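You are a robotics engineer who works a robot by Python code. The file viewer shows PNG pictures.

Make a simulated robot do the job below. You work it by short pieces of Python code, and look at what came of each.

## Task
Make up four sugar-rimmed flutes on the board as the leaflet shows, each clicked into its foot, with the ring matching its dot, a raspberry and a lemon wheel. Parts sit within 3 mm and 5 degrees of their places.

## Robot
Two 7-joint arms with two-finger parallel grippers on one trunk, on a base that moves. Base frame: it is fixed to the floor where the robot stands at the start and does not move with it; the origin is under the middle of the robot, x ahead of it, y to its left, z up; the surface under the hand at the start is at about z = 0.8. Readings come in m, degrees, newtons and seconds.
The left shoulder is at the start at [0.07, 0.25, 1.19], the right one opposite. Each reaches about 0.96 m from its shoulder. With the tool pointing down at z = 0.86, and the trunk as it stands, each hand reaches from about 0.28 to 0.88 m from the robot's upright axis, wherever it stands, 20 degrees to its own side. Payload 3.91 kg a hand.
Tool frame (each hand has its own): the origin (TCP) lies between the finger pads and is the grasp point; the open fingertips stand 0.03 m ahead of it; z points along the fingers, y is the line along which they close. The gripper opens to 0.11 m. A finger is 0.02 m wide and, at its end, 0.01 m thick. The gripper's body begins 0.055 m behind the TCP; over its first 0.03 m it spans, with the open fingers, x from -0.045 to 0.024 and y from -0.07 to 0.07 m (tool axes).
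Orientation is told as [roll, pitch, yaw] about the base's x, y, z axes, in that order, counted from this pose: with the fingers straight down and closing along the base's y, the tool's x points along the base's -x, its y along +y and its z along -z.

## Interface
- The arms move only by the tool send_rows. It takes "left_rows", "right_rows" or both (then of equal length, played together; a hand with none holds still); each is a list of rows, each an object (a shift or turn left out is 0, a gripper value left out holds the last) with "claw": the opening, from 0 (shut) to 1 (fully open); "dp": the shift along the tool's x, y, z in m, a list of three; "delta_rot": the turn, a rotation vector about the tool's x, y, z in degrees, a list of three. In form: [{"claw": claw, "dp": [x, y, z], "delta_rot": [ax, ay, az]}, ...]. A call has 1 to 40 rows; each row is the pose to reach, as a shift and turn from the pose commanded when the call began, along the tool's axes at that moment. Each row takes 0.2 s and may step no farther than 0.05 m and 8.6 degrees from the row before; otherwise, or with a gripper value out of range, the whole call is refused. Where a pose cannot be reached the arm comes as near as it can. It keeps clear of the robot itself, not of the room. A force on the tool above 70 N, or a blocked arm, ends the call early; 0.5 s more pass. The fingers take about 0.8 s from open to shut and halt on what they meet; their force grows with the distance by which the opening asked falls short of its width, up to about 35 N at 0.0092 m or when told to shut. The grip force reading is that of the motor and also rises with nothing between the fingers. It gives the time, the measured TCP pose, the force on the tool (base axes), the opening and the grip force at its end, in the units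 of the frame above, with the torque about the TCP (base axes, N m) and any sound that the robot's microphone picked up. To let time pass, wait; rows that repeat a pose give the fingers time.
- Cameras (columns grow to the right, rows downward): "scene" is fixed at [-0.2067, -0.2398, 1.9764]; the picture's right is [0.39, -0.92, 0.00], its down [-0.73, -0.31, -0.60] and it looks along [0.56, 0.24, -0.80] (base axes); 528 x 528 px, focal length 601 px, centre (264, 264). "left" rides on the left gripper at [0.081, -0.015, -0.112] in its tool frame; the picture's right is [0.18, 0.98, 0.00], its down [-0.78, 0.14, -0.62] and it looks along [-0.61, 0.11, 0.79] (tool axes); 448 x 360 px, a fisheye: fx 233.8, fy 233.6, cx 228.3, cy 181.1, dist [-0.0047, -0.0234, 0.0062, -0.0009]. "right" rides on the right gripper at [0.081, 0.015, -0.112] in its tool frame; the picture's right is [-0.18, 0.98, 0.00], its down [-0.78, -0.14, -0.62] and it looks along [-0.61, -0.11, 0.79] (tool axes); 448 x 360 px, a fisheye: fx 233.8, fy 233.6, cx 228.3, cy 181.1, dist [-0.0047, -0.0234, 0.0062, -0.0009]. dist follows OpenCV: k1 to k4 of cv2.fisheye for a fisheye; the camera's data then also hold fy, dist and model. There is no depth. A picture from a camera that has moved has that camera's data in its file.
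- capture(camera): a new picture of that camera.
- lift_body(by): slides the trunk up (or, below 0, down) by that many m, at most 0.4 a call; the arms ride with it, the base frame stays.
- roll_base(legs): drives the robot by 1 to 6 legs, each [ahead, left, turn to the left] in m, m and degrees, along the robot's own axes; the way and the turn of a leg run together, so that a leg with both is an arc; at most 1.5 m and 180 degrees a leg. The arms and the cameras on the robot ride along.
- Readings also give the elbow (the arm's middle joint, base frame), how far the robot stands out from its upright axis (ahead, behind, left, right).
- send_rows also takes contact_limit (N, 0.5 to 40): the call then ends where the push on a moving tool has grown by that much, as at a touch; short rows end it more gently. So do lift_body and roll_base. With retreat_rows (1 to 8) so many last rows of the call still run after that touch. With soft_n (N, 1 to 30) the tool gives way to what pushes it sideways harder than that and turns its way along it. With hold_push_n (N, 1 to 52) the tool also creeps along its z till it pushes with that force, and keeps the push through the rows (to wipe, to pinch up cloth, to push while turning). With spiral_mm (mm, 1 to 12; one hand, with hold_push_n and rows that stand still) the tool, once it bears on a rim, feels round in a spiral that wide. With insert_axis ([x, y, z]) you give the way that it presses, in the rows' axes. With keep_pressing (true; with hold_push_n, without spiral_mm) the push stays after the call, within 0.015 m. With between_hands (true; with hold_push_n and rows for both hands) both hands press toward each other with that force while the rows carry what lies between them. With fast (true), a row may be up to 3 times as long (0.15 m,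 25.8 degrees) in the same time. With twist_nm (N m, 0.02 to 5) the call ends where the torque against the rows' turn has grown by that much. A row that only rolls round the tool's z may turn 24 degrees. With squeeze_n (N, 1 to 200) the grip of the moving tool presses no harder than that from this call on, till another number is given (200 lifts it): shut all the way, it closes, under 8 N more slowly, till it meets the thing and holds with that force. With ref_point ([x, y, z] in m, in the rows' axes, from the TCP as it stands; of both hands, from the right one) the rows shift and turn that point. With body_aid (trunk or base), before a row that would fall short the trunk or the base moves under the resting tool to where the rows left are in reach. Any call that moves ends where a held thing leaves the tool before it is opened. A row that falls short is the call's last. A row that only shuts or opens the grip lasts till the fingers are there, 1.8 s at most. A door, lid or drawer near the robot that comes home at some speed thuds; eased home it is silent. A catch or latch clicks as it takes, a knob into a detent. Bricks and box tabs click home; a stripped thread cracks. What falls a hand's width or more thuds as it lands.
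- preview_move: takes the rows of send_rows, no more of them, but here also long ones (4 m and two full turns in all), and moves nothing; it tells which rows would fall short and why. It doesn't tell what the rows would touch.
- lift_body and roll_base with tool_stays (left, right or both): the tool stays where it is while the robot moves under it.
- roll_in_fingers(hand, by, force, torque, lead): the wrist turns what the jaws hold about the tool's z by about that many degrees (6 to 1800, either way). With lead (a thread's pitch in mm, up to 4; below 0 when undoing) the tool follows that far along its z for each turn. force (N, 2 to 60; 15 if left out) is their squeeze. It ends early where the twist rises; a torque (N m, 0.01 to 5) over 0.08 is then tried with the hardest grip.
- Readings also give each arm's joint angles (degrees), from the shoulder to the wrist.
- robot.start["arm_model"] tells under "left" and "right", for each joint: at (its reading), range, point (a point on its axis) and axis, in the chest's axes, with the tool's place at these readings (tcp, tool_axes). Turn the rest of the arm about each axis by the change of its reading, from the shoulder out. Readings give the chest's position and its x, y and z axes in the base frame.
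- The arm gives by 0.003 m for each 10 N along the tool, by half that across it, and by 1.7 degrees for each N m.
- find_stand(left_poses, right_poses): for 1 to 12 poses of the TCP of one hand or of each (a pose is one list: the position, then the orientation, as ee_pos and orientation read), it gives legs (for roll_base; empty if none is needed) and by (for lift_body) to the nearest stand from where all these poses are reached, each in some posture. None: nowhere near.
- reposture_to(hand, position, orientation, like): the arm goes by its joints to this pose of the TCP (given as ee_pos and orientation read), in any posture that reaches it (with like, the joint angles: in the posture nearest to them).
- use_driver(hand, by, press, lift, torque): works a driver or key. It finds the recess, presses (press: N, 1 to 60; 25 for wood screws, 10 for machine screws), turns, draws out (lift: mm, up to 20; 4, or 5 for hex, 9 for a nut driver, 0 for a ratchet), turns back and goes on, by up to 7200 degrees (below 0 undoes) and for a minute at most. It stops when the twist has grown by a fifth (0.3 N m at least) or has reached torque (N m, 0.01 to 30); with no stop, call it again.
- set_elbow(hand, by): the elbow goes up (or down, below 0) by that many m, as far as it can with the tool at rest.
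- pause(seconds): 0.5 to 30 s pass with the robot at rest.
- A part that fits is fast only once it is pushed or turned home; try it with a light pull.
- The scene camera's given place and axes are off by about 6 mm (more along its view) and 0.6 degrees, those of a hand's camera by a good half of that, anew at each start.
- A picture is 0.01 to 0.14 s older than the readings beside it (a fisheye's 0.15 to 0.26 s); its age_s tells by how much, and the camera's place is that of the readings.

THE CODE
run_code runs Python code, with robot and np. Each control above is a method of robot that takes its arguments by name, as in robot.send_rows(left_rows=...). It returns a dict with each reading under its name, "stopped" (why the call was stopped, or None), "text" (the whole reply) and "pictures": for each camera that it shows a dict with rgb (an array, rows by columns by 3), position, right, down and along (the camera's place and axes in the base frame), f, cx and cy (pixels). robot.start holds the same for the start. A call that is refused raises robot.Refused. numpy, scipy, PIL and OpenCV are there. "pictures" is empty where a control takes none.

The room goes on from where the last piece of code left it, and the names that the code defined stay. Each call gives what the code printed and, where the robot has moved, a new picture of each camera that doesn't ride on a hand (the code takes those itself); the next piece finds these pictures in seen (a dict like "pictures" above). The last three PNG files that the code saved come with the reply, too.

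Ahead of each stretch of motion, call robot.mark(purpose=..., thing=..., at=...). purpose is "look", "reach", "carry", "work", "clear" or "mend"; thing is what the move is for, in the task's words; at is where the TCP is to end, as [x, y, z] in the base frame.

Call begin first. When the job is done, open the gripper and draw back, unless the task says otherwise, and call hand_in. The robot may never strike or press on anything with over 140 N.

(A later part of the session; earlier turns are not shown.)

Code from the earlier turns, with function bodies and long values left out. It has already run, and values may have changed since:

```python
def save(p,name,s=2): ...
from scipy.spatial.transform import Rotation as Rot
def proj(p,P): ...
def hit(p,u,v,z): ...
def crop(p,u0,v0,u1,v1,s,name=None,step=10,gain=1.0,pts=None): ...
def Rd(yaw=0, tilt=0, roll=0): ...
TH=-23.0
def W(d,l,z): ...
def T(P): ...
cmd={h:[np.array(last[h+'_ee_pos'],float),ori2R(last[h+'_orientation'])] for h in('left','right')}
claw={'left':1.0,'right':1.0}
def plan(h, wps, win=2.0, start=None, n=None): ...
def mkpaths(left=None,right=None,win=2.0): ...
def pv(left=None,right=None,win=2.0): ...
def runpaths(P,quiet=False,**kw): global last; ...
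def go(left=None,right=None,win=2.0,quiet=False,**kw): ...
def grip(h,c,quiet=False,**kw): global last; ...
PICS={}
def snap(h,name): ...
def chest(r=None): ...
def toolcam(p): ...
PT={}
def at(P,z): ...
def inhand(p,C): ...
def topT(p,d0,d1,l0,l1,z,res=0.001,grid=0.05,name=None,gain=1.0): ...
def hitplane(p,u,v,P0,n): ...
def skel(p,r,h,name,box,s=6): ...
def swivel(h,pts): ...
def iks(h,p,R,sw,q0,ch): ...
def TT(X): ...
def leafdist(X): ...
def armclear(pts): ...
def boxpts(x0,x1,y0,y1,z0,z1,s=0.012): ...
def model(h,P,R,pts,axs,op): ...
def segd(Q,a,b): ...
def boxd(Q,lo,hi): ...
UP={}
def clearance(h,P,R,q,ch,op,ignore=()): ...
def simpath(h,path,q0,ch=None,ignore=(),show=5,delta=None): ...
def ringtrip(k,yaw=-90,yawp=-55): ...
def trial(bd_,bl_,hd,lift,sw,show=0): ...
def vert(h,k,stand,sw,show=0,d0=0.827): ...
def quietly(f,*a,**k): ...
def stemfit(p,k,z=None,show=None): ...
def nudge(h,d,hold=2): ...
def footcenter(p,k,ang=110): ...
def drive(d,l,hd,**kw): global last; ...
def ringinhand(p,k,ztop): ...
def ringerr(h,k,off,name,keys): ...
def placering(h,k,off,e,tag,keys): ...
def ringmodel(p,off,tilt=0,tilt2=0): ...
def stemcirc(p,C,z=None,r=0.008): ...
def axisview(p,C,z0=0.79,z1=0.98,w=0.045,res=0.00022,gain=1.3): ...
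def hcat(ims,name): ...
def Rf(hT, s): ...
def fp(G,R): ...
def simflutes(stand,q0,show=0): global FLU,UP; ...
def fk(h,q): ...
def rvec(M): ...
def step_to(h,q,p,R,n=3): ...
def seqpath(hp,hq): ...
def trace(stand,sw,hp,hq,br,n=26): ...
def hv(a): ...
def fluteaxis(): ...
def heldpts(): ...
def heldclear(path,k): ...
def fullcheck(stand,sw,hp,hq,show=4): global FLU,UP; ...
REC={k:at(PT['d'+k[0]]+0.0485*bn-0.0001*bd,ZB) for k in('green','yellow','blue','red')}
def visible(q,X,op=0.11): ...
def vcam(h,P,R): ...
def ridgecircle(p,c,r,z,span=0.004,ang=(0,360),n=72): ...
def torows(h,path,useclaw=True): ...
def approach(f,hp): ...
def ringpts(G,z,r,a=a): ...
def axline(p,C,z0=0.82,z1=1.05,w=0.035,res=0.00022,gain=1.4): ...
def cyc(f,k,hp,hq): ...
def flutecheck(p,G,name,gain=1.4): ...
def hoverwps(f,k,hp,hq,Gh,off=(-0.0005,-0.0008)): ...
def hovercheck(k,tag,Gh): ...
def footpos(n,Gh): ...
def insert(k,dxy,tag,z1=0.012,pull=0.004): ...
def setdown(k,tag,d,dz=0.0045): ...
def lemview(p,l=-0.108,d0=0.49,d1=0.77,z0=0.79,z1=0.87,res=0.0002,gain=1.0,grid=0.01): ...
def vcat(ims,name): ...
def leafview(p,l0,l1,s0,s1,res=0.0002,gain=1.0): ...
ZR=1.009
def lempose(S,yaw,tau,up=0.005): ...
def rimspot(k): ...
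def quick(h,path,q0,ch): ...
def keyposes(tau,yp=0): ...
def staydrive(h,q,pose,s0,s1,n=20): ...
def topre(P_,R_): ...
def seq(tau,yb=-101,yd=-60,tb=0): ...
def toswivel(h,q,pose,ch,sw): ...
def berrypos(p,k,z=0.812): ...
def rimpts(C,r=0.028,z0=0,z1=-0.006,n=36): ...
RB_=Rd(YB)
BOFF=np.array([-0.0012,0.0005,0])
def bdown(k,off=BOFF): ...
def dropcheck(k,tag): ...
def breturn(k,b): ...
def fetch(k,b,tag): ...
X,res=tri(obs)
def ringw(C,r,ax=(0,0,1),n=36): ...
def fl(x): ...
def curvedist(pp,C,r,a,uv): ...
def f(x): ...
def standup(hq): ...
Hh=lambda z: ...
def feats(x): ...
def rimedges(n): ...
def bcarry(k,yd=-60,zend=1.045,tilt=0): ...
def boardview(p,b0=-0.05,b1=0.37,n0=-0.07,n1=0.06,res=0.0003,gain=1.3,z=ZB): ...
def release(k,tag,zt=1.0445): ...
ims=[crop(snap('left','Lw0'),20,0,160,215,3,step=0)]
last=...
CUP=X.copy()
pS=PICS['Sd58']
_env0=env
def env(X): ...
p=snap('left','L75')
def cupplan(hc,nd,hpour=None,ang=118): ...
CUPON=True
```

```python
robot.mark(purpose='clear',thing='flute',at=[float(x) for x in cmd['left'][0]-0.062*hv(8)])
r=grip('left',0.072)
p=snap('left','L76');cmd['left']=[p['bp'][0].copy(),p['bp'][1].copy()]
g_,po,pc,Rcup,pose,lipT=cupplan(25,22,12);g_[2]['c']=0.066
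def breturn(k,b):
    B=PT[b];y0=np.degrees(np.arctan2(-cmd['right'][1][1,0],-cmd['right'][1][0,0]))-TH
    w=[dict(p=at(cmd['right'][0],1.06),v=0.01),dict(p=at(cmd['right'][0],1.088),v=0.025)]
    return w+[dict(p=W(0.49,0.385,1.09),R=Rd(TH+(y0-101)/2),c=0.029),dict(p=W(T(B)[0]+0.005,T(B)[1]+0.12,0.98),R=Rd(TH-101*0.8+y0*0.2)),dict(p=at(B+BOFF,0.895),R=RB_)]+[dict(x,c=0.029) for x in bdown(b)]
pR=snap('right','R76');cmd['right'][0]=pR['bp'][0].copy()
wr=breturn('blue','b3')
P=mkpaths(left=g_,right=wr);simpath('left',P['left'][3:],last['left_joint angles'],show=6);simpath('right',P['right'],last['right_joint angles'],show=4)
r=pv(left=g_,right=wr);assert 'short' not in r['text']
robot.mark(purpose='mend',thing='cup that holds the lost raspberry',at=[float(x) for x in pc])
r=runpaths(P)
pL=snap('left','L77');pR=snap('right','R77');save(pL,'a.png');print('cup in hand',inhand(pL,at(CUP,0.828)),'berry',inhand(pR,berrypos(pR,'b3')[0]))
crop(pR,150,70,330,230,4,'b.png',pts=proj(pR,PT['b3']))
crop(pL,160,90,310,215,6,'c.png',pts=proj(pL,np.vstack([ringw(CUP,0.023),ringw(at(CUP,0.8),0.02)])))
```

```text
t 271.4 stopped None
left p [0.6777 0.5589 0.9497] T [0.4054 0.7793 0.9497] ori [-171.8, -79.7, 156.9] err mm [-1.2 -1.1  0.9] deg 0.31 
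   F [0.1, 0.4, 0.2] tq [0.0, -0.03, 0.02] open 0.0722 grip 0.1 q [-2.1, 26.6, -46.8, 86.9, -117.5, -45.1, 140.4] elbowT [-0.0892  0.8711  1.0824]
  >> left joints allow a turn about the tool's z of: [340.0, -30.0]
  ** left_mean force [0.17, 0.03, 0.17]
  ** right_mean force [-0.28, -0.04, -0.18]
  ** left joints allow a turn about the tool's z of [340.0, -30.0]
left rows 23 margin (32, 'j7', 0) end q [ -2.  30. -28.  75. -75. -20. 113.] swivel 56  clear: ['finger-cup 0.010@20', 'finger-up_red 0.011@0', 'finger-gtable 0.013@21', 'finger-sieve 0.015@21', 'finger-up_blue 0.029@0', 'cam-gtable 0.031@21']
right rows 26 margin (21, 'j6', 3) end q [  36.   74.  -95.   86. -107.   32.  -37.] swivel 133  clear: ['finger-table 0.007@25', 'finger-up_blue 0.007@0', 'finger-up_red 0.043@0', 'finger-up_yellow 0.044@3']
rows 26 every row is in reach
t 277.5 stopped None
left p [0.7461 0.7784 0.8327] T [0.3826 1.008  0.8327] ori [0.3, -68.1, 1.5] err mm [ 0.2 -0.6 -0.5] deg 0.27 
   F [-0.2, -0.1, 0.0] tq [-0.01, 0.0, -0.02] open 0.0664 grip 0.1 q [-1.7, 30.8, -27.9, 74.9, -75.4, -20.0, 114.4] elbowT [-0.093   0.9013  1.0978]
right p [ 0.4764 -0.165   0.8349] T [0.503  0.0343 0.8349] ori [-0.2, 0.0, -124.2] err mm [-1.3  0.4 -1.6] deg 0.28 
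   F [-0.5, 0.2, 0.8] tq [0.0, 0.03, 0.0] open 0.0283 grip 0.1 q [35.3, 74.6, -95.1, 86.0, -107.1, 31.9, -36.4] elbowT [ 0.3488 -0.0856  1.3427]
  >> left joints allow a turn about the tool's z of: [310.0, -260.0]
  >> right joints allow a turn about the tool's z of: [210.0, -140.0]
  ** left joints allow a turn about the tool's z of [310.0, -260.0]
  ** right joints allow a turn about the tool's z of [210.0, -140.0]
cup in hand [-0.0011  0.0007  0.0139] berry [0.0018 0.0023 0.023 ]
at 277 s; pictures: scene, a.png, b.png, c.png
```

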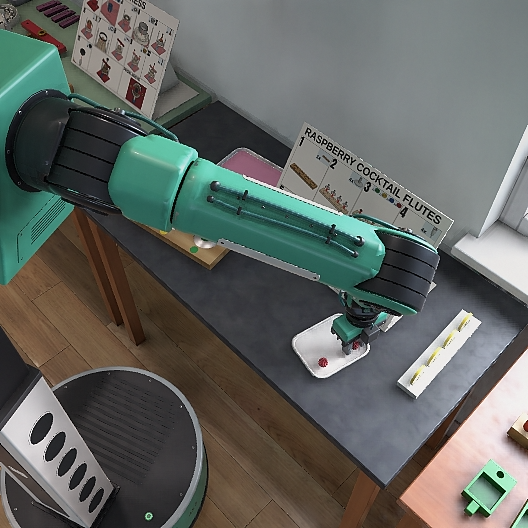

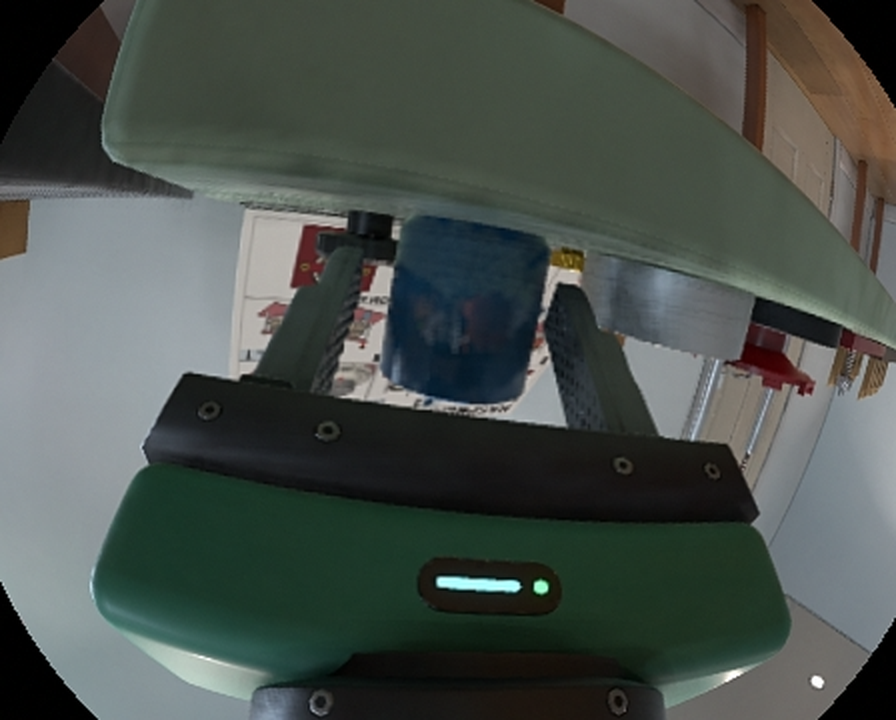

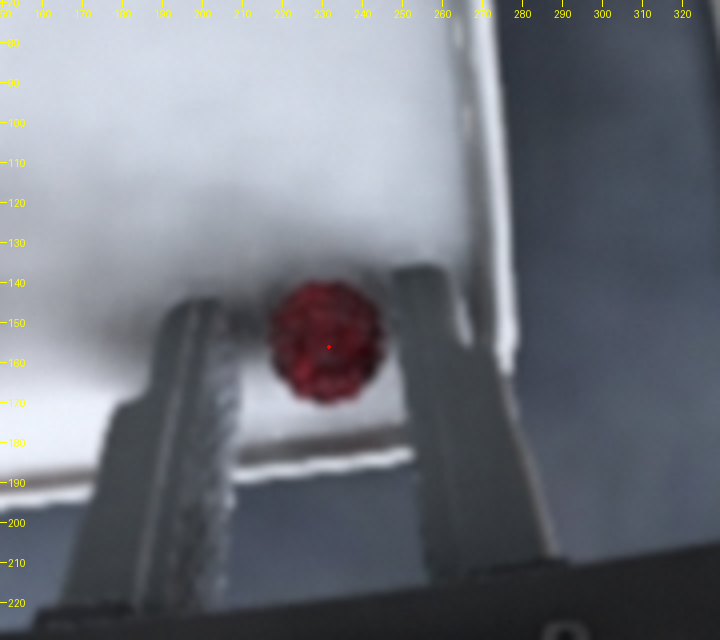

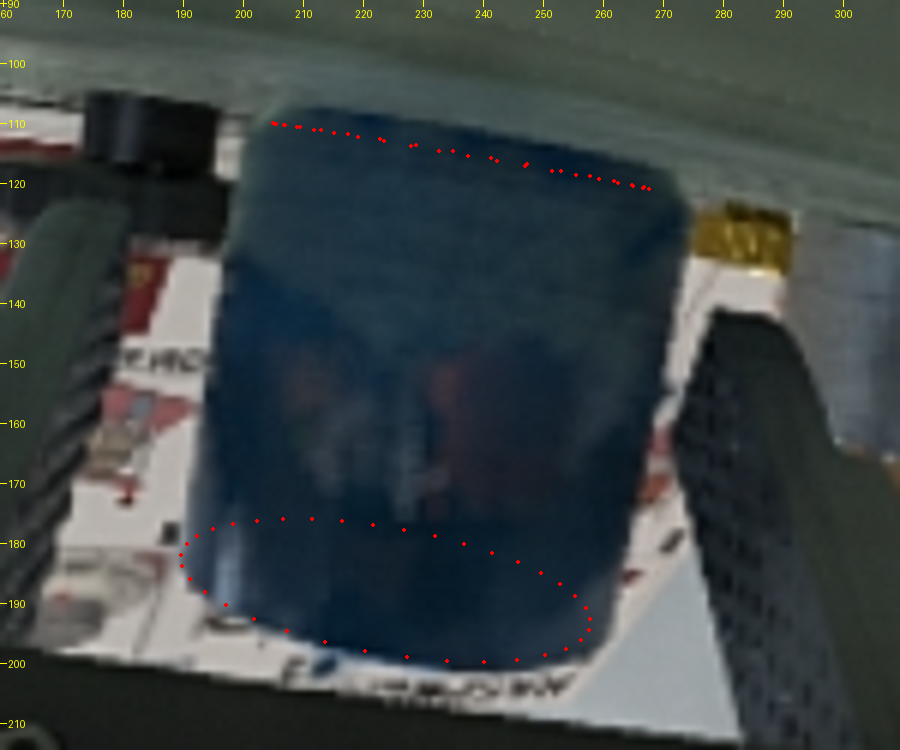

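```python
r=grip('left',0.040,squeeze_n=7)
pL=snap('left','L78');crop(pL,160,90,310,215,6,'a.png',gain=1.5)
```

```text
t 279.2 stopped None
left p [0.7457 0.7786 0.834 ] T [0.3822 1.0081 0.834 ] ori [0.2, -67.9, 1.6] err mm [-0.2 -0.4  0.8] deg 0.25 
   F [-0.6, -0.5, 0.9] tq [-0.02, -0.03, 0.0] open 0.0483 grip 9.0 q [-1.8, 30.9, -27.8, 75.1, -74.5, -20.0, 113.6] elbowT [-0.093   0.9013  1.0978]
  >> left joints allow a turn about the tool's z of: [310.0, -260.0]
  ** left_mean force [-0.28, -0.06, 0.23]
  ** right_mean force [0.13, -0.17, -0.04]
  ** left joints allow a turn about the tool's z of [310.0, -260.0]
at 279 s; pictures: scene, a.png
```

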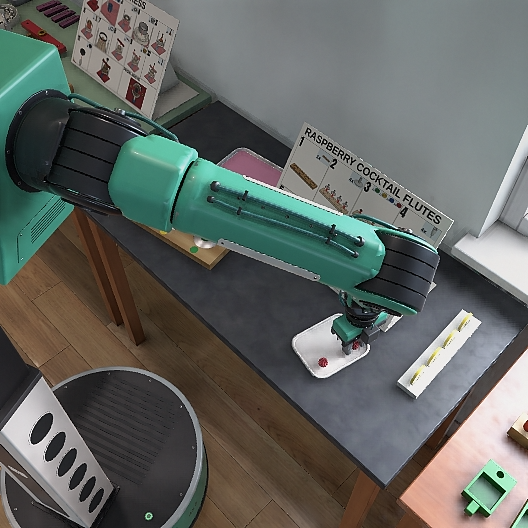

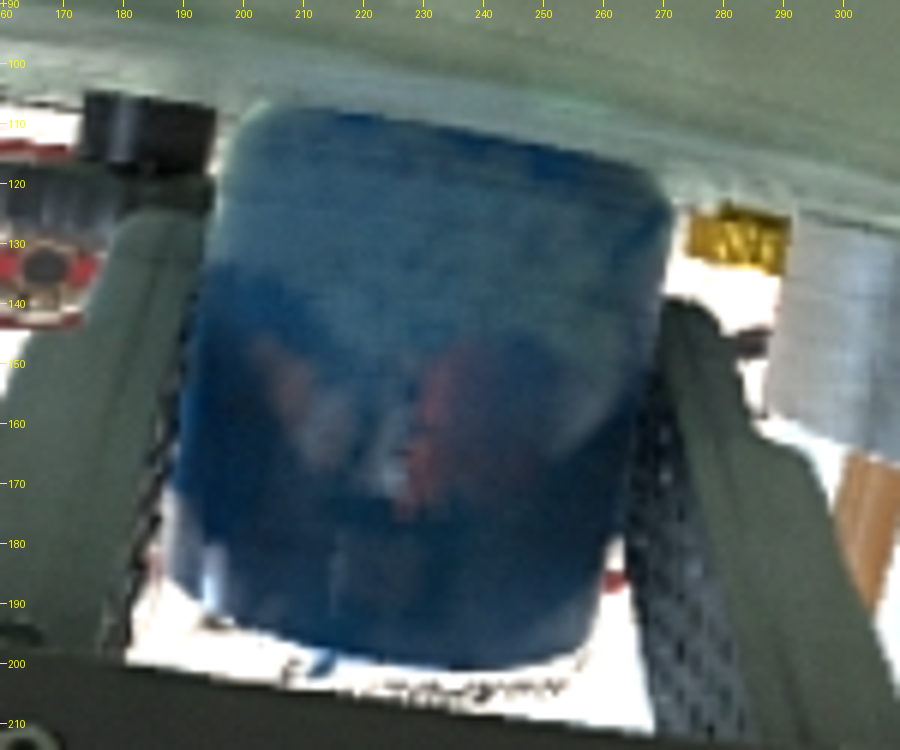

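```python
P_,R_=PICS['L78']['bp'];cmd['left']=[P_.copy(),cmd['left'][1]];pc=P_.copy();Rcup=cmd['left'][1].copy()
cm=Rcup.T@(CUP-P_);cm[1]=0;hc=25;hpour=12;right=hv(hpour-90)
lipT=cm+0.0235*(Rcup.T@hv(hc-90));print(cm,lipT);upT=Rcup.T@[0,0,1.]
Ry=Rot.from_euler('z',hpour-hc,degrees=True).as_matrix();mouth=at(REC['red'],ZR)
def pose(a,x,z):
    R=Rot.from_rotvec(np.radians(a)*hv(hpour)).as_matrix()@Ry@Rcup;return dict(p=mouth+x*right+[0,0,z]-R@lipT,R=R)
po=[dict(p=pc+[0,0,0.045],v=0.015),pose(5,-0.115,0.02),pose(45,-0.04,0.048),dict(pose(80,-0.019,0.031),w=6),dict(pose(100,-0.017,0.025),w=3.5),dict(pose(122,-0.015,0.018),w=3.5),dict(t=2)]
CUPON=False
P=mkpaths(left=po);simpath('left',P['left'],last['left_joint angles'],show=7)
cupT=np.vstack([ringw(cm-upT*h,0.024,upT,24) for h in(0,0.025,0.05)])
print('cup clearance',min((min(v.min() for k,v in env(x[0]+cupT@x[1].T).items() if k in('up_red','up_blue')),i) for i,x in enumerate(P['left'])))
r=pv(left=po)
```

```text
[-0.018  0.     0.007] [-0.018  -0.0235  0.007 ]
left rows 34 margin (26, 'j4', 12) end q [ 18.  34. -74. 103. -77. -81. -13.] swivel 56  clear: ['finger-up_red 0.005@31', 'finger-gtable 0.017@0', 'body-up_red 0.023@31', 'finger-sieve 0.027@0', 'cam-gtable 0.031@0', 'body-gtable 0.036@0', 'body-up_blue 0.037@31']
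cup clearance (np.float64(0.016727550080328113), 31)
rows 34 every row is in reach
at 279 s; pictures: scene
```

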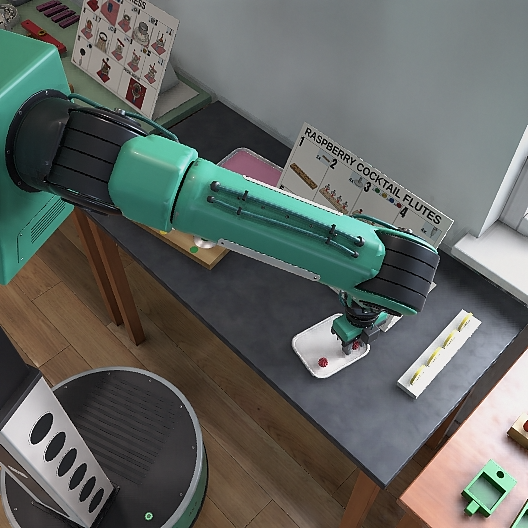

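```python
qq=toolcam(PICS['R63'])
for nm,(u,v) in dict(tip_in=(241,137),tip_out=(254,138.5),step_in=(259,157.5),step_out=(266,157.5),far_out=(279,210)).items():
    print(nm,np.round(hitplane(qq,u,v,np.array([0.01,0,0]),np.array([1.,0,0]))*1000,1))
w=pose(80,-0.019,0.031);q=vcam('left',w['p'],w['R']);ok,uv=visible(q,ringw(mouth,0.028,n=8));print(ok,np.round(uv).tolist())
w_=bcarry('yellow',-75,1.047);q=vcam('right',w_[-2]['p'],w_[-3]['R']);print(visible(q,np.array([mouth,mouth-0.02*right+[0,0,0.03]])))
```

```text
tip_in [10.  10.7 30.7]
tip_out [10.  19.2 25.8]
step_in [10.  19.9  1.8]
step_out [10.  23.9  0.8]
far_out [ 10.   24.2 -41.7]
[ True  True False False False False  True  True] [[145.0, 155.0], [132.0, 180.0], [124.0, 214.0], [126.0, 229.0], [133.0, 221.0], [143.0, 199.0], [150.0, 173.0], [152.0, 155.0]]
(array([False, False]), array([[ 204.1566, -108.2323],
       [ 196.6168, -139.6636]]))
at 279 s; pictures: none, as the robot has not moved
```

```python
w1=po[:4]+[dict(t=1.2)];w1[0]['c']=0.0
robot.mark(purpose='mend',thing='raspberry in the cup',at=[float(x) for x in po[3]['p']])
claw['left']=0.040/0.11;del w1[0]['c']
r=go(left=w1,squeeze_n=11)
pL=snap('left','L79');P2,R2=pL['bp'];print('lip rel mouth',np.round(np.array([(P2+R2@lipT-mouth)@right,(P2+R2@lipT-mouth)@hv(hpour),(P2+R2@lipT-mouth)[2]])*1000,1))
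crop(pL,60,40,330,240,5,'a.png',gain=1.2,pts=proj(pL,np.vstack([ringw(mouth,0.028),P2+cupT[:24]@R2.T,P2+cupT[48:]@R2.T])));save(pL,'b.png')
```

```text
t 283.7 stopped None
left p [0.6877 0.5921 1.0613] T [0.4017 0.8137 1.0613] ori [86.3, -9.2, -78.7] err mm [ 1.1 -0.8  0.6] deg 0.10 
   F [0.8, 0.1, -1.2] tq [-0.02, 0.01, 0.03] open 0.0483 grip 9.3 q [13.3, 36.6, -64.4, 112.4, -60.1, -76.8, 14.0] elbowT [-0.0307  0.9572  1.1239]
  >> left joints allow a turn about the tool's z of: [230.0, -170.0]
  ** left joints allow a turn about the tool's z of [230.0, -170.0]
lip rel mouth [-18.7   1.8  31.3]
at 284 s; pictures: scene, a.png, b.png
```

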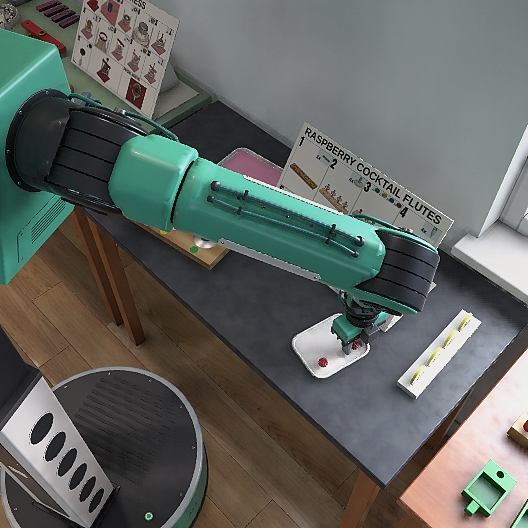

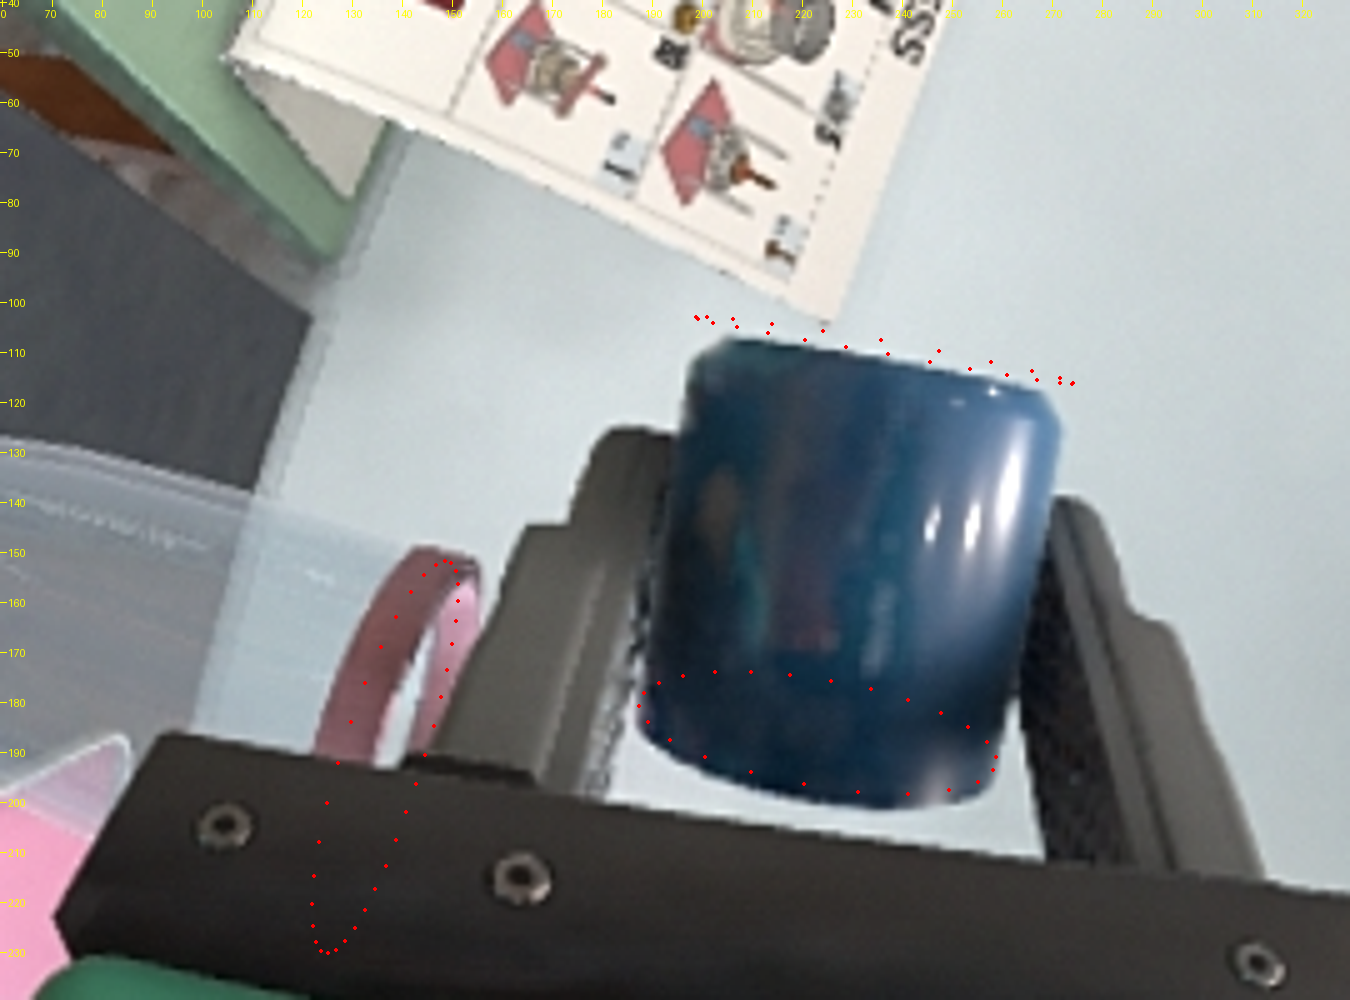

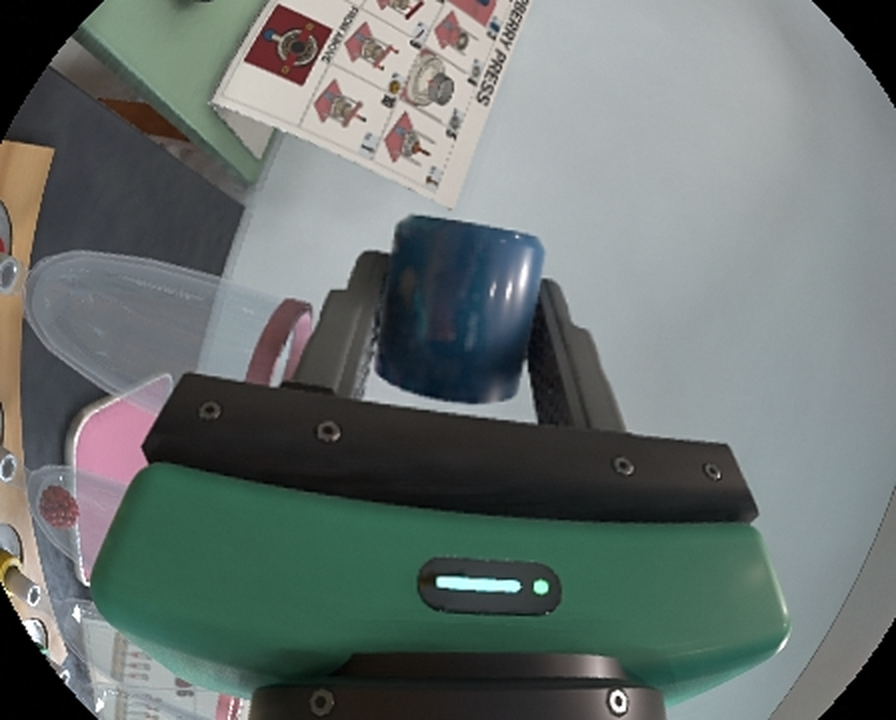

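```python
w2=[dict(pose(100,-0.019,0.026),w=3.5),dict(pose(120,-0.017,0.020),w=3.0),dict(t=3)]
robot.mark(purpose='mend',thing='raspberry in the cup',at=[float(x) for x in w2[1]['p']])
r=go(left=w2)
pL=snap('left','L80');save(pL,'a.png')
```

```text
t 287.4 stopped None
left p [0.683  0.5733 1.056 ] T [0.4047 0.7946 1.056 ] ori [102.3, 27.9, -75.9] err mm [ 0.1 -0.5 -0.4] deg 0.30 
   F [0.4, 0.5, -0.4] tq [-0.01, 0.01, -0.02] open 0.0483 grip 9.0 q [17.5, 34.8, -73.4, 103.8, -76.4, -81.5, -12.5] elbowT [-0.0056  0.9504  1.1234]
  >> left joints allow a turn about the tool's z of: [160.0, -180.0]
  >> heard: thud
  ** left_mean force [0.2, 0.36, -0.43]
  ** right_mean force [-0.08, -0.16, 0.26]
  ** left joints allow a turn about the tool's z of [160.0, -180.0]
  ** heard thud
at 287 s; pictures: scene, a.png
```

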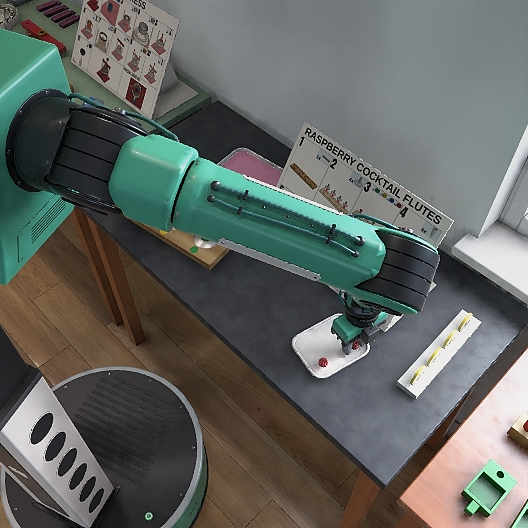

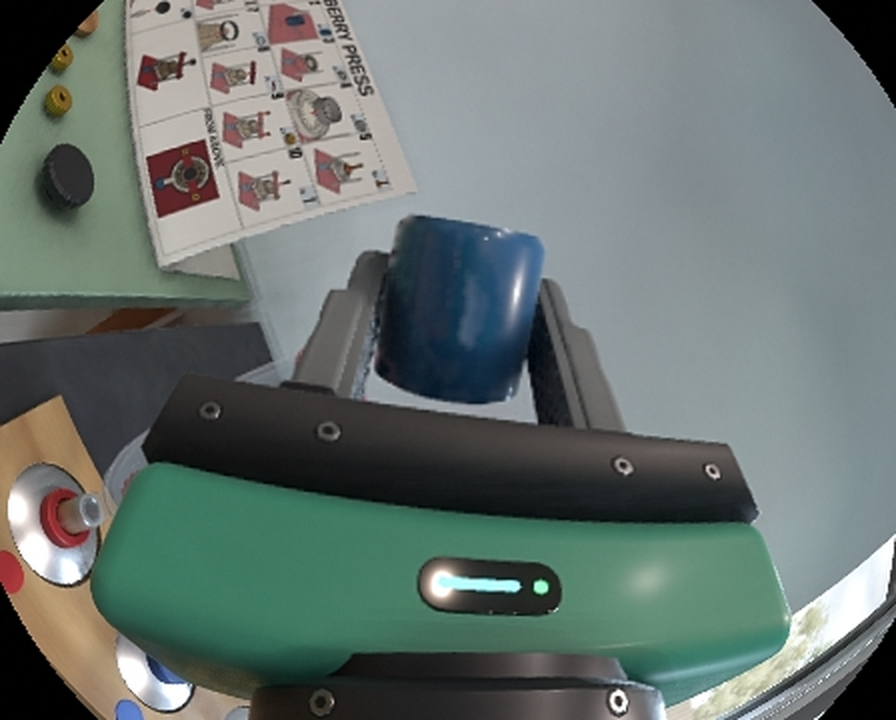

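```python
crop(pL,0,190,110,300,8,'a.png',gain=1.2,pts=proj(pL,ringw(at(REC['red'],0.921),0.011,pL['along'],16)))
```

```text
at 287 s; pictures: a.png
```

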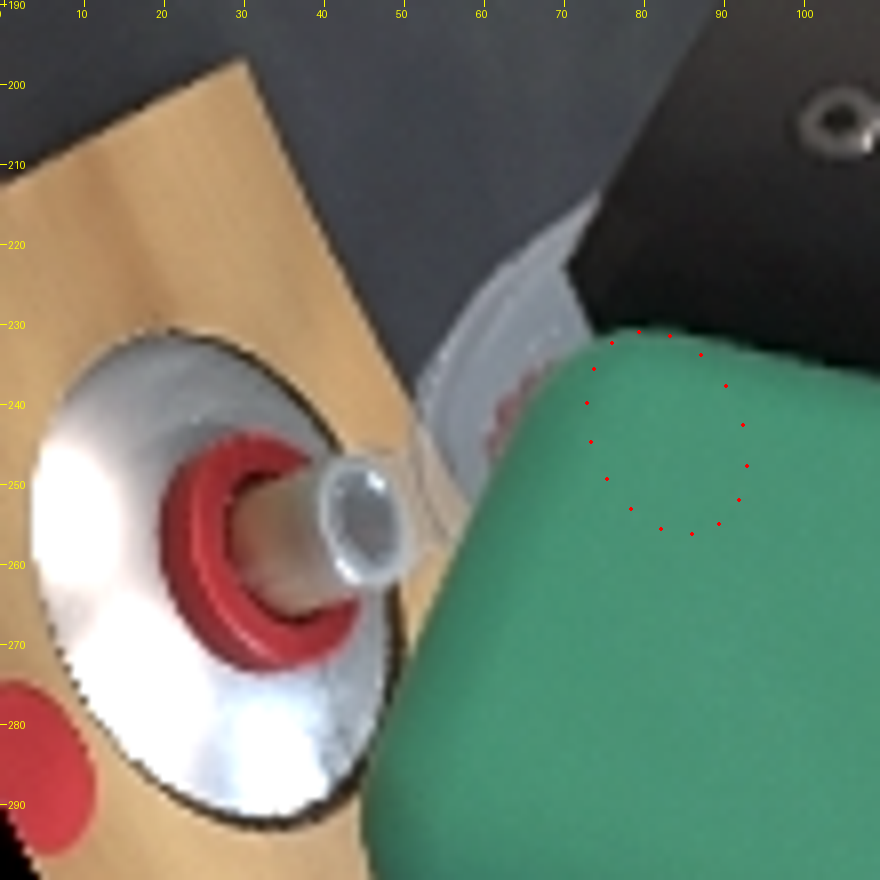

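```python
robot.mark(purpose='reach',thing='raspberry',at=[float(x) for x in cmd['right'][0]])
r=grip('right',0,squeeze_n=2);assert 0.015<r['right_opening']<0.021
wl=[dict(pose(100,-0.022,0.042),v=0.02,w=6),pose(45,-0.05,0.055),pose(5,-0.115,0.02),dict(p=pc+[0,0,0.045],R=Rcup),dict(p=pc+[0,0,0.005],v=0.015),dict(t=0.8)]
wr=bcarry('yellow',-70,1.047)
P=mkpaths(left=wl,right=wr);simpath('left',P['left'],last['left_joint angles'],show=5);simpath('right',P['right'],last['right_joint angles'],show=4)
r=pv(left=wl,right=wr);assert 'short' not in r['text']
robot.mark(purpose='carry',thing='raspberry; cup back to its place',at=[float(x) for x in wr[-2]['p']])
r=runpaths(P)
pR=snap('right','R81');pL=snap('left','L81');print('rim centre in hand',inhand(pR,at(REC['yellow'],ZR)),'cup above its place',np.round((pL['bp'][0]-pc)*1000,1))
hcat([crop(pR,160,90,310,230,5,pts=proj(pR,rimpts(at(REC['yellow'],ZR),0.028,0,0))),crop(pL,160,90,310,215,5,gain=1.4)],'a.png');save(pR,'b.png')
```

```text
t 288.7 stopped None
right p [ 0.4772 -0.165   0.8355] T [0.5037 0.0346 0.8355] ori [0.0, 0.0, -124.3] err mm [-0.5  0.4 -1. ] deg 0.30 
   F [0.9, 0.2, 0.1] tq [0.0, -0.01, -0.03] open 0.0182 grip 7.9 q [35.3, 74.6, -95.1, 86.3, -108.1, 32.0, -35.5] elbowT [ 0.3483 -0.0828  1.3441]
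  >> right joints allow a turn about the tool's z of: [210.0, -140.0]
  ** left_mean force [-0.21, -0.27, -0.6]
  ** right_mean force [0.23, -0.05, 0.27]
  ** right joints allow a turn about the tool's z of [210.0, -140.0]
left rows 25 margin (25, 'j4', 11) end q [ -2.  31. -28.  75. -73. -20. 113.] swivel 57  clear: ['finger-up_red 0.008@0', 'finger-gtable 0.018@24', 'body-up_red 0.023@0', 'finger-sieve 0.027@21', 'cam-gtable 0.031@24']
right rows 25 margin (22, 'j4', 12) end q [  61.   25.  -88.  105. -118.   87.   -9.] swivel 76  clear: ['finger-up_yellow 0.007@23', 'finger-table 0.010@0', 'finger-up_green 0.039@18', 'finger-up_blue 0.059@21']
rows 25 every row is in reach
t 294.9 stopped None
left p [0.7476 0.7793 0.8392] T [0.3837 1.0095 0.8392] ori [0.5, -67.9, 1.3] err mm [1.9 0.8 0.7] deg 0.32 
   F [0.5, 0.6, -0.6] tq [-0.02, 0.02, -0.05] open 0.0483 grip 8.5 q [-1.8, 31.7, -28.5, 76.3, -72.1, -20.8, 111.7] elbowT [-0.0995  0.9065  1.1006]
right p [0.6427 0.3597 1.0458] T [0.4511 0.5822 1.0458] ori [0.0, 0.1, -93.0] err mm [-1.9 -0.6 -1.2] deg 0.10 
   F [-0.1, 1.4, 0.0] tq [0.02, 0.0, -0.01] open 0.0185 grip 4.2 q [60.8, 26.1, -88.1, 106.1, -118.4, 86.7, -8.8] elbowT [0.5033 0.2132 1.2721]
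  >> left joints allow a turn about the tool's z of: [310.0, -260.0]
  >> right joints allow a turn about the tool's z of: [210.0, -170.0]
  ** left joints allow a turn about the tool's z of [310.0, -260.0]
  ** right joints allow a turn about the tool's z of [210.0, -170.0]
rim centre in hand [0.0006 0.0019 0.0369] cup above its place [1.5 0.9 5.2]
at 295 s; pictures: scene, a.png, b.png
```

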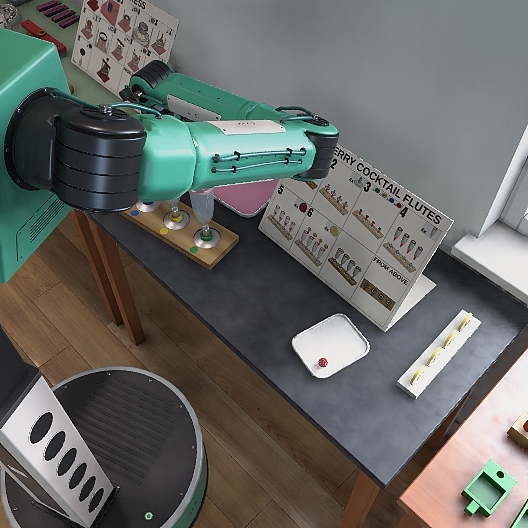

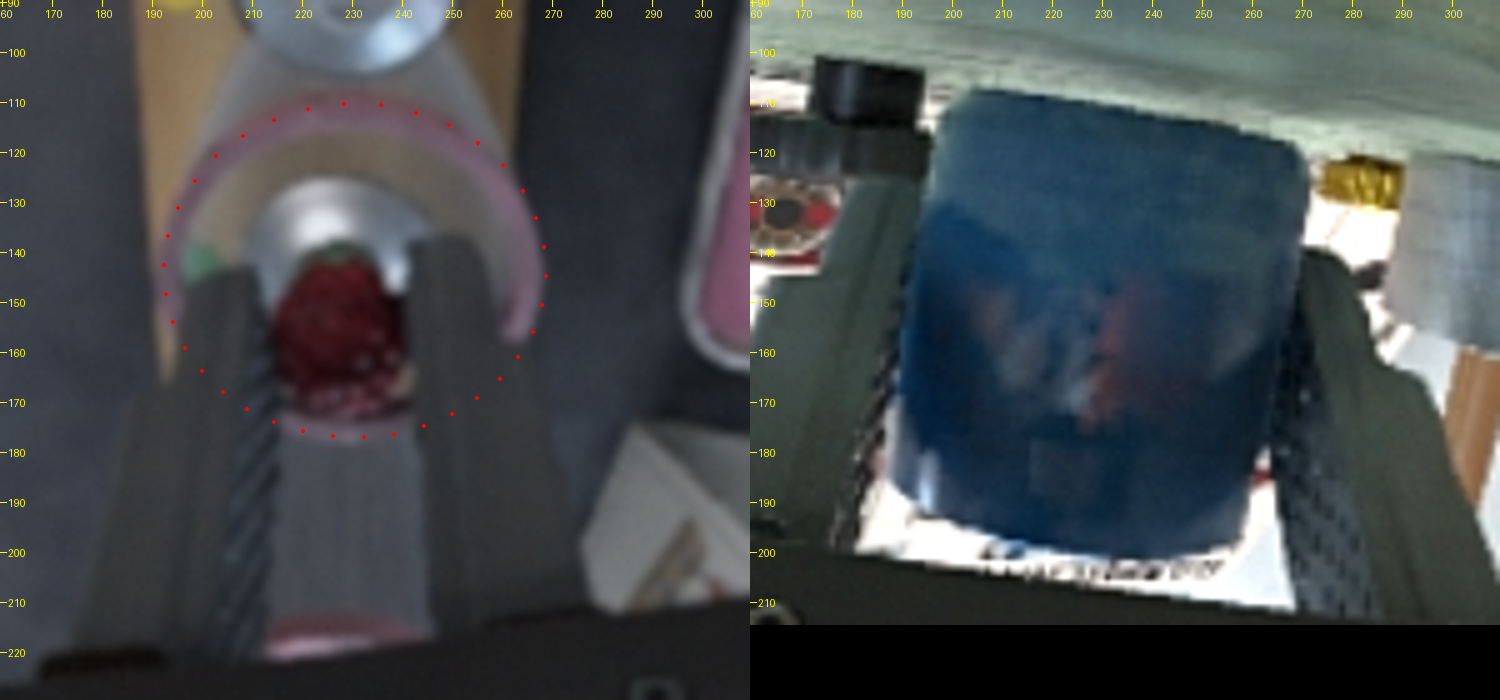

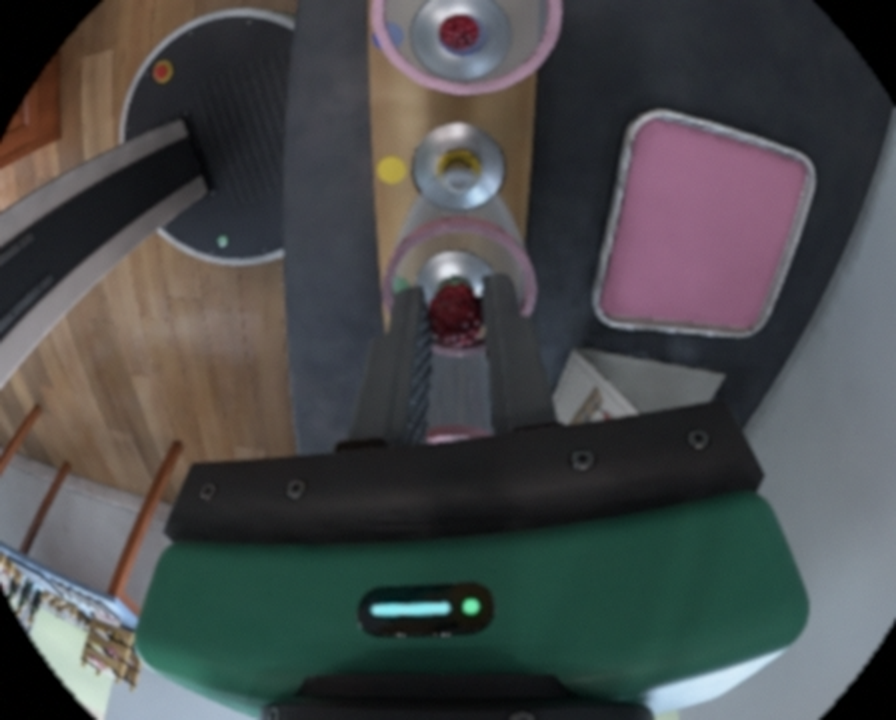

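```python
cl=cmd['left'][0]+[-0.001,-0.0006,0];Rl_=cmd['left'][1];cr=cmd['right'][0]+0.8*(at(REC['yellow'],1.0452)-pR['bp'][0]);Rr_=cmd['right'][1]
robot.mark(purpose='carry',thing='cup back to its place',at=[float(x) for x in pc])
r=runpaths({'left':[(cl-[0,0,z],Rl_,claw['left']) for z in(0.0025,0.0048,0.006,0.006)],'right':[(cr,Rr_,claw['right'])]*4})
robot.mark(purpose='clear',thing='cup and raspberry',at=[float(x) for x in pc])
r=runpaths({'left':[(cmd['left'][0],Rl_,0.066/0.11)],'right':[(cr,Rr_,0.0245/0.11)]})
pR=snap('right','R82');pL=snap('left','L82')
hcat([crop(pR,160,50,310,230,4),crop(PICS['L77'],160,90,310,215,3,gain=1.4),crop(pL,160,90,310,215,3,gain=1.4)],'a.png')
```

```text
t 296.0 stopped None
left p [0.747  0.7791 0.8339] T [0.3832 1.009  0.8339] ori [0.2, -68.0, 1.6] err mm [2.3 1.2 1.4] deg 0.23 
   F [0.8, -0.4, 0.9] tq [-0.03, -0.04, 0.03] open 0.0483 grip 9.6 q [-1.7, 31.1, -28.3, 75.2, -74.7, -20.5, 113.9] elbowT [-0.0943  0.9001  1.101 ]
right p [0.6438 0.3603 1.0459] T [0.4518 0.5832 1.0459] ori [0.0, 0.1, -93.0] err mm [-2.3 -0.5 -0.5] deg 0.10 
   F [-0.9, 0.8, -0.1] tq [-0.03, 0.0, 0.03] open 0.0185 grip 4.1 q [60.8, 25.9, -88.1, 105.9, -118.4, 86.7, -8.9] elbowT [0.5007 0.2152 1.2693]
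  >> left joints allow a turn about the tool's z of: [310.0, -260.0]
  >> right joints allow a turn about the tool's z of: [210.0, -170.0]
  ** left joints allow a turn about the tool's z of [310.0, -260.0]
  ** right joints allow a turn about the tool's z of [210.0, -170.0]
t 296.5 stopped None
left p [0.7461 0.7788 0.833 ] T [0.3825 1.0084 0.833 ] ori [0.0, -67.9, 1.8] err mm [1.4 0.9 0.5] deg 0.22 
   F [0.8, 0.1, 0.2] tq [-0.02, 0.0, -0.01] open 0.0662 grip 0.1 q [-1.7, 31.0, -28.3, 75.1, -74.8, -20.5, 114.0] elbowT [-0.0943  0.9001  1.101 ]
right p [0.6442 0.3607 1.0458] T [0.4521 0.5837 1.0458] ori [-0.1, 0.1, -93.0] err mm [-1.9 -0.1 -0.6] deg 0.14 
   F [-1.1, 0.2, -0.1] tq [-0.04, -0.02, 0.02] open 0.025 grip 0.0 q [60.8, 25.9, -88.0, 105.8, -118.3, 86.7, -9.0] elbowT [0.5007 0.2152 1.2693]
  >> left joints allow a turn about the tool's z of: [310.0, -260.0]
  >> right joints allow a turn about the tool's z of: [210.0, -170.0]
  >> heard: thud
  ** left_mean force [0.17, -0.15, 0.51]
  ** right_mean force [0.27, 0.18, 0.21]
  ** left joints allow a turn about the tool's z of [310.0, -260.0]
  ** right joints allow a turn about the tool's z of [210.0, -170.0]
  ** heard thud
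at 297 s; pictures: scene, a.png
```

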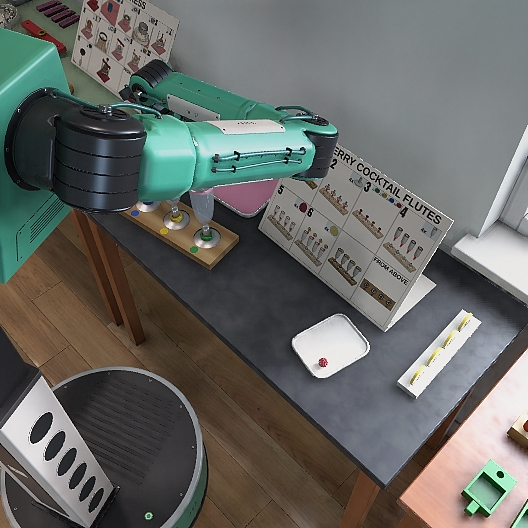

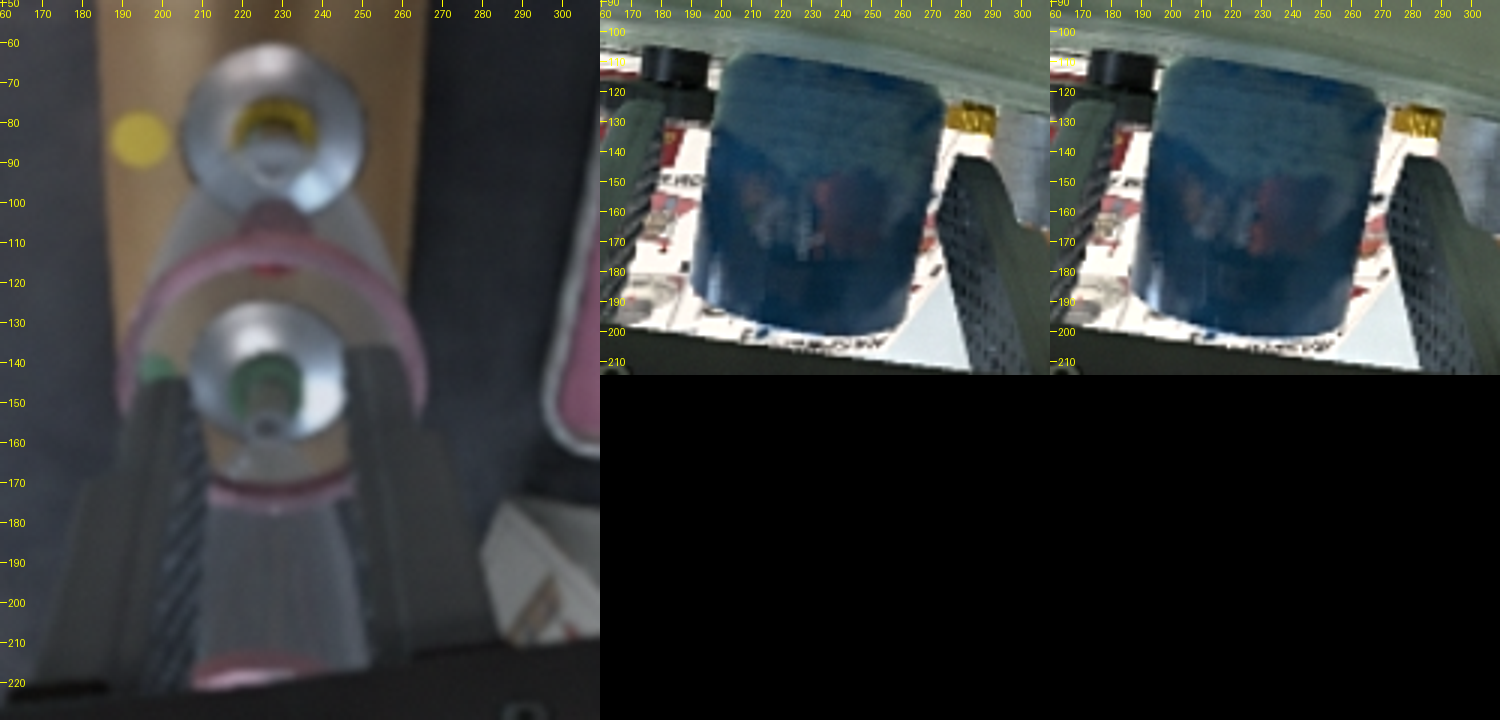

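```python
CUPON=True
cmd['left'][0]=pL['bp'][0].copy();cmd['right'][0]=pR['bp'][0].copy()
Ro=Rd(TH+13,99,0);Po=W(0.292,0.60,1.025)
wl=[dict(p=cmd['left'][0]-0.045*hv(25)+[0,0,0.008],v=0.02),dict(p=W(0.30,0.93,0.92),R=Rd(TH+20,78)),dict(p=W(0.29,0.74,1.0),R=Rd(TH+15,92)),dict(p=Po,R=Ro),dict(t=1.5)]
wr=breturn('yellow','b4')
P=mkpaths(left=wl,right=wr);simpath('left',P['left'][2:],last['left_joint angles'],show=6);simpath('right',P['right'],last['right_joint angles'],show=4)
r=pv(left=wl,right=wr);assert 'short' not in r['text']
robot.mark(purpose='reach',thing='raspberry',at=[float(x) for x in wr[-2]['p']])
r=runpaths(P)
pL=snap('left','L83');pR=snap('right','R83');save(pL,'a.png');print('berry',inhand(pR,berrypos(pR,'b4')[0]))
crop(pR,150,70,330,230,4,'b.png',pts=proj(pR,PT['b4']))
```

```text
left rows 21 margin (35, 'j4', 13) end q [ -22.   16.  -51.  105. -119.  -50.  112.] swivel -18  clear: ['finger-cup 0.010@0', 'finger-gtable 0.016@0', 'finger-sieve 0.029@0', 'body-gtable 0.035@0', 'body-table 0.044@1', 'body-cup 0.050@0']
right rows 23 margin (18, 'j4', 10) end q [  32.   77.  -99.   97. -127.   29.  -16.] swivel 141  clear: ['finger-table 0.007@22', 'finger-up_yellow 0.008@0', 'finger-up_green 0.046@3', 'finger-up_blue 0.059@0']
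rows 23 every row is in reach
t 302.4 stopped None
left p [0.5022 0.4393 1.027 ] T [0.2906 0.6006 1.027 ] ori [-179.9, -81.2, 170.0] err mm [-1.   1.1  2. ] deg 0.22 
   F [-0.3, -0.3, -0.3] tq [0.01, 0.01, 0.04] open 0.0662 grip 0.1 q [-22.1, 16.6, -51.4, 105.9, -118.7, -50.3, 111.9] elbowT [-0.1925  0.7576  1.0829]
right p [ 0.4089 -0.1163  0.8356] T [0.4218 0.0527 0.8356] ori [-0.2, 0.2, -124.1] err mm [-1.4  0.2 -0.9] deg 0.30 
   F [0.9, -0.2, 0.8] tq [0.01, -0.02, 0.03] open 0.0287 grip 0.0 q [31.3, 77.4, -98.6, 97.2, -127.3, 29.2, -14.8] elbowT [ 0.3327 -0.0963  1.3545]
  >> left joints allow a turn about the tool's z of: [310.0, -60.0]
  >> right joints allow a turn about the tool's z of: [190.0, -180.0]
  ** left joints allow a turn about the tool's z of [310.0, -60.0]
  ** right joints allow a turn about the tool's z of [190.0, -180.0]
berry [0.0013 0.0016 0.0234]
at 302 s; pictures: scene, a.png, b.png
```

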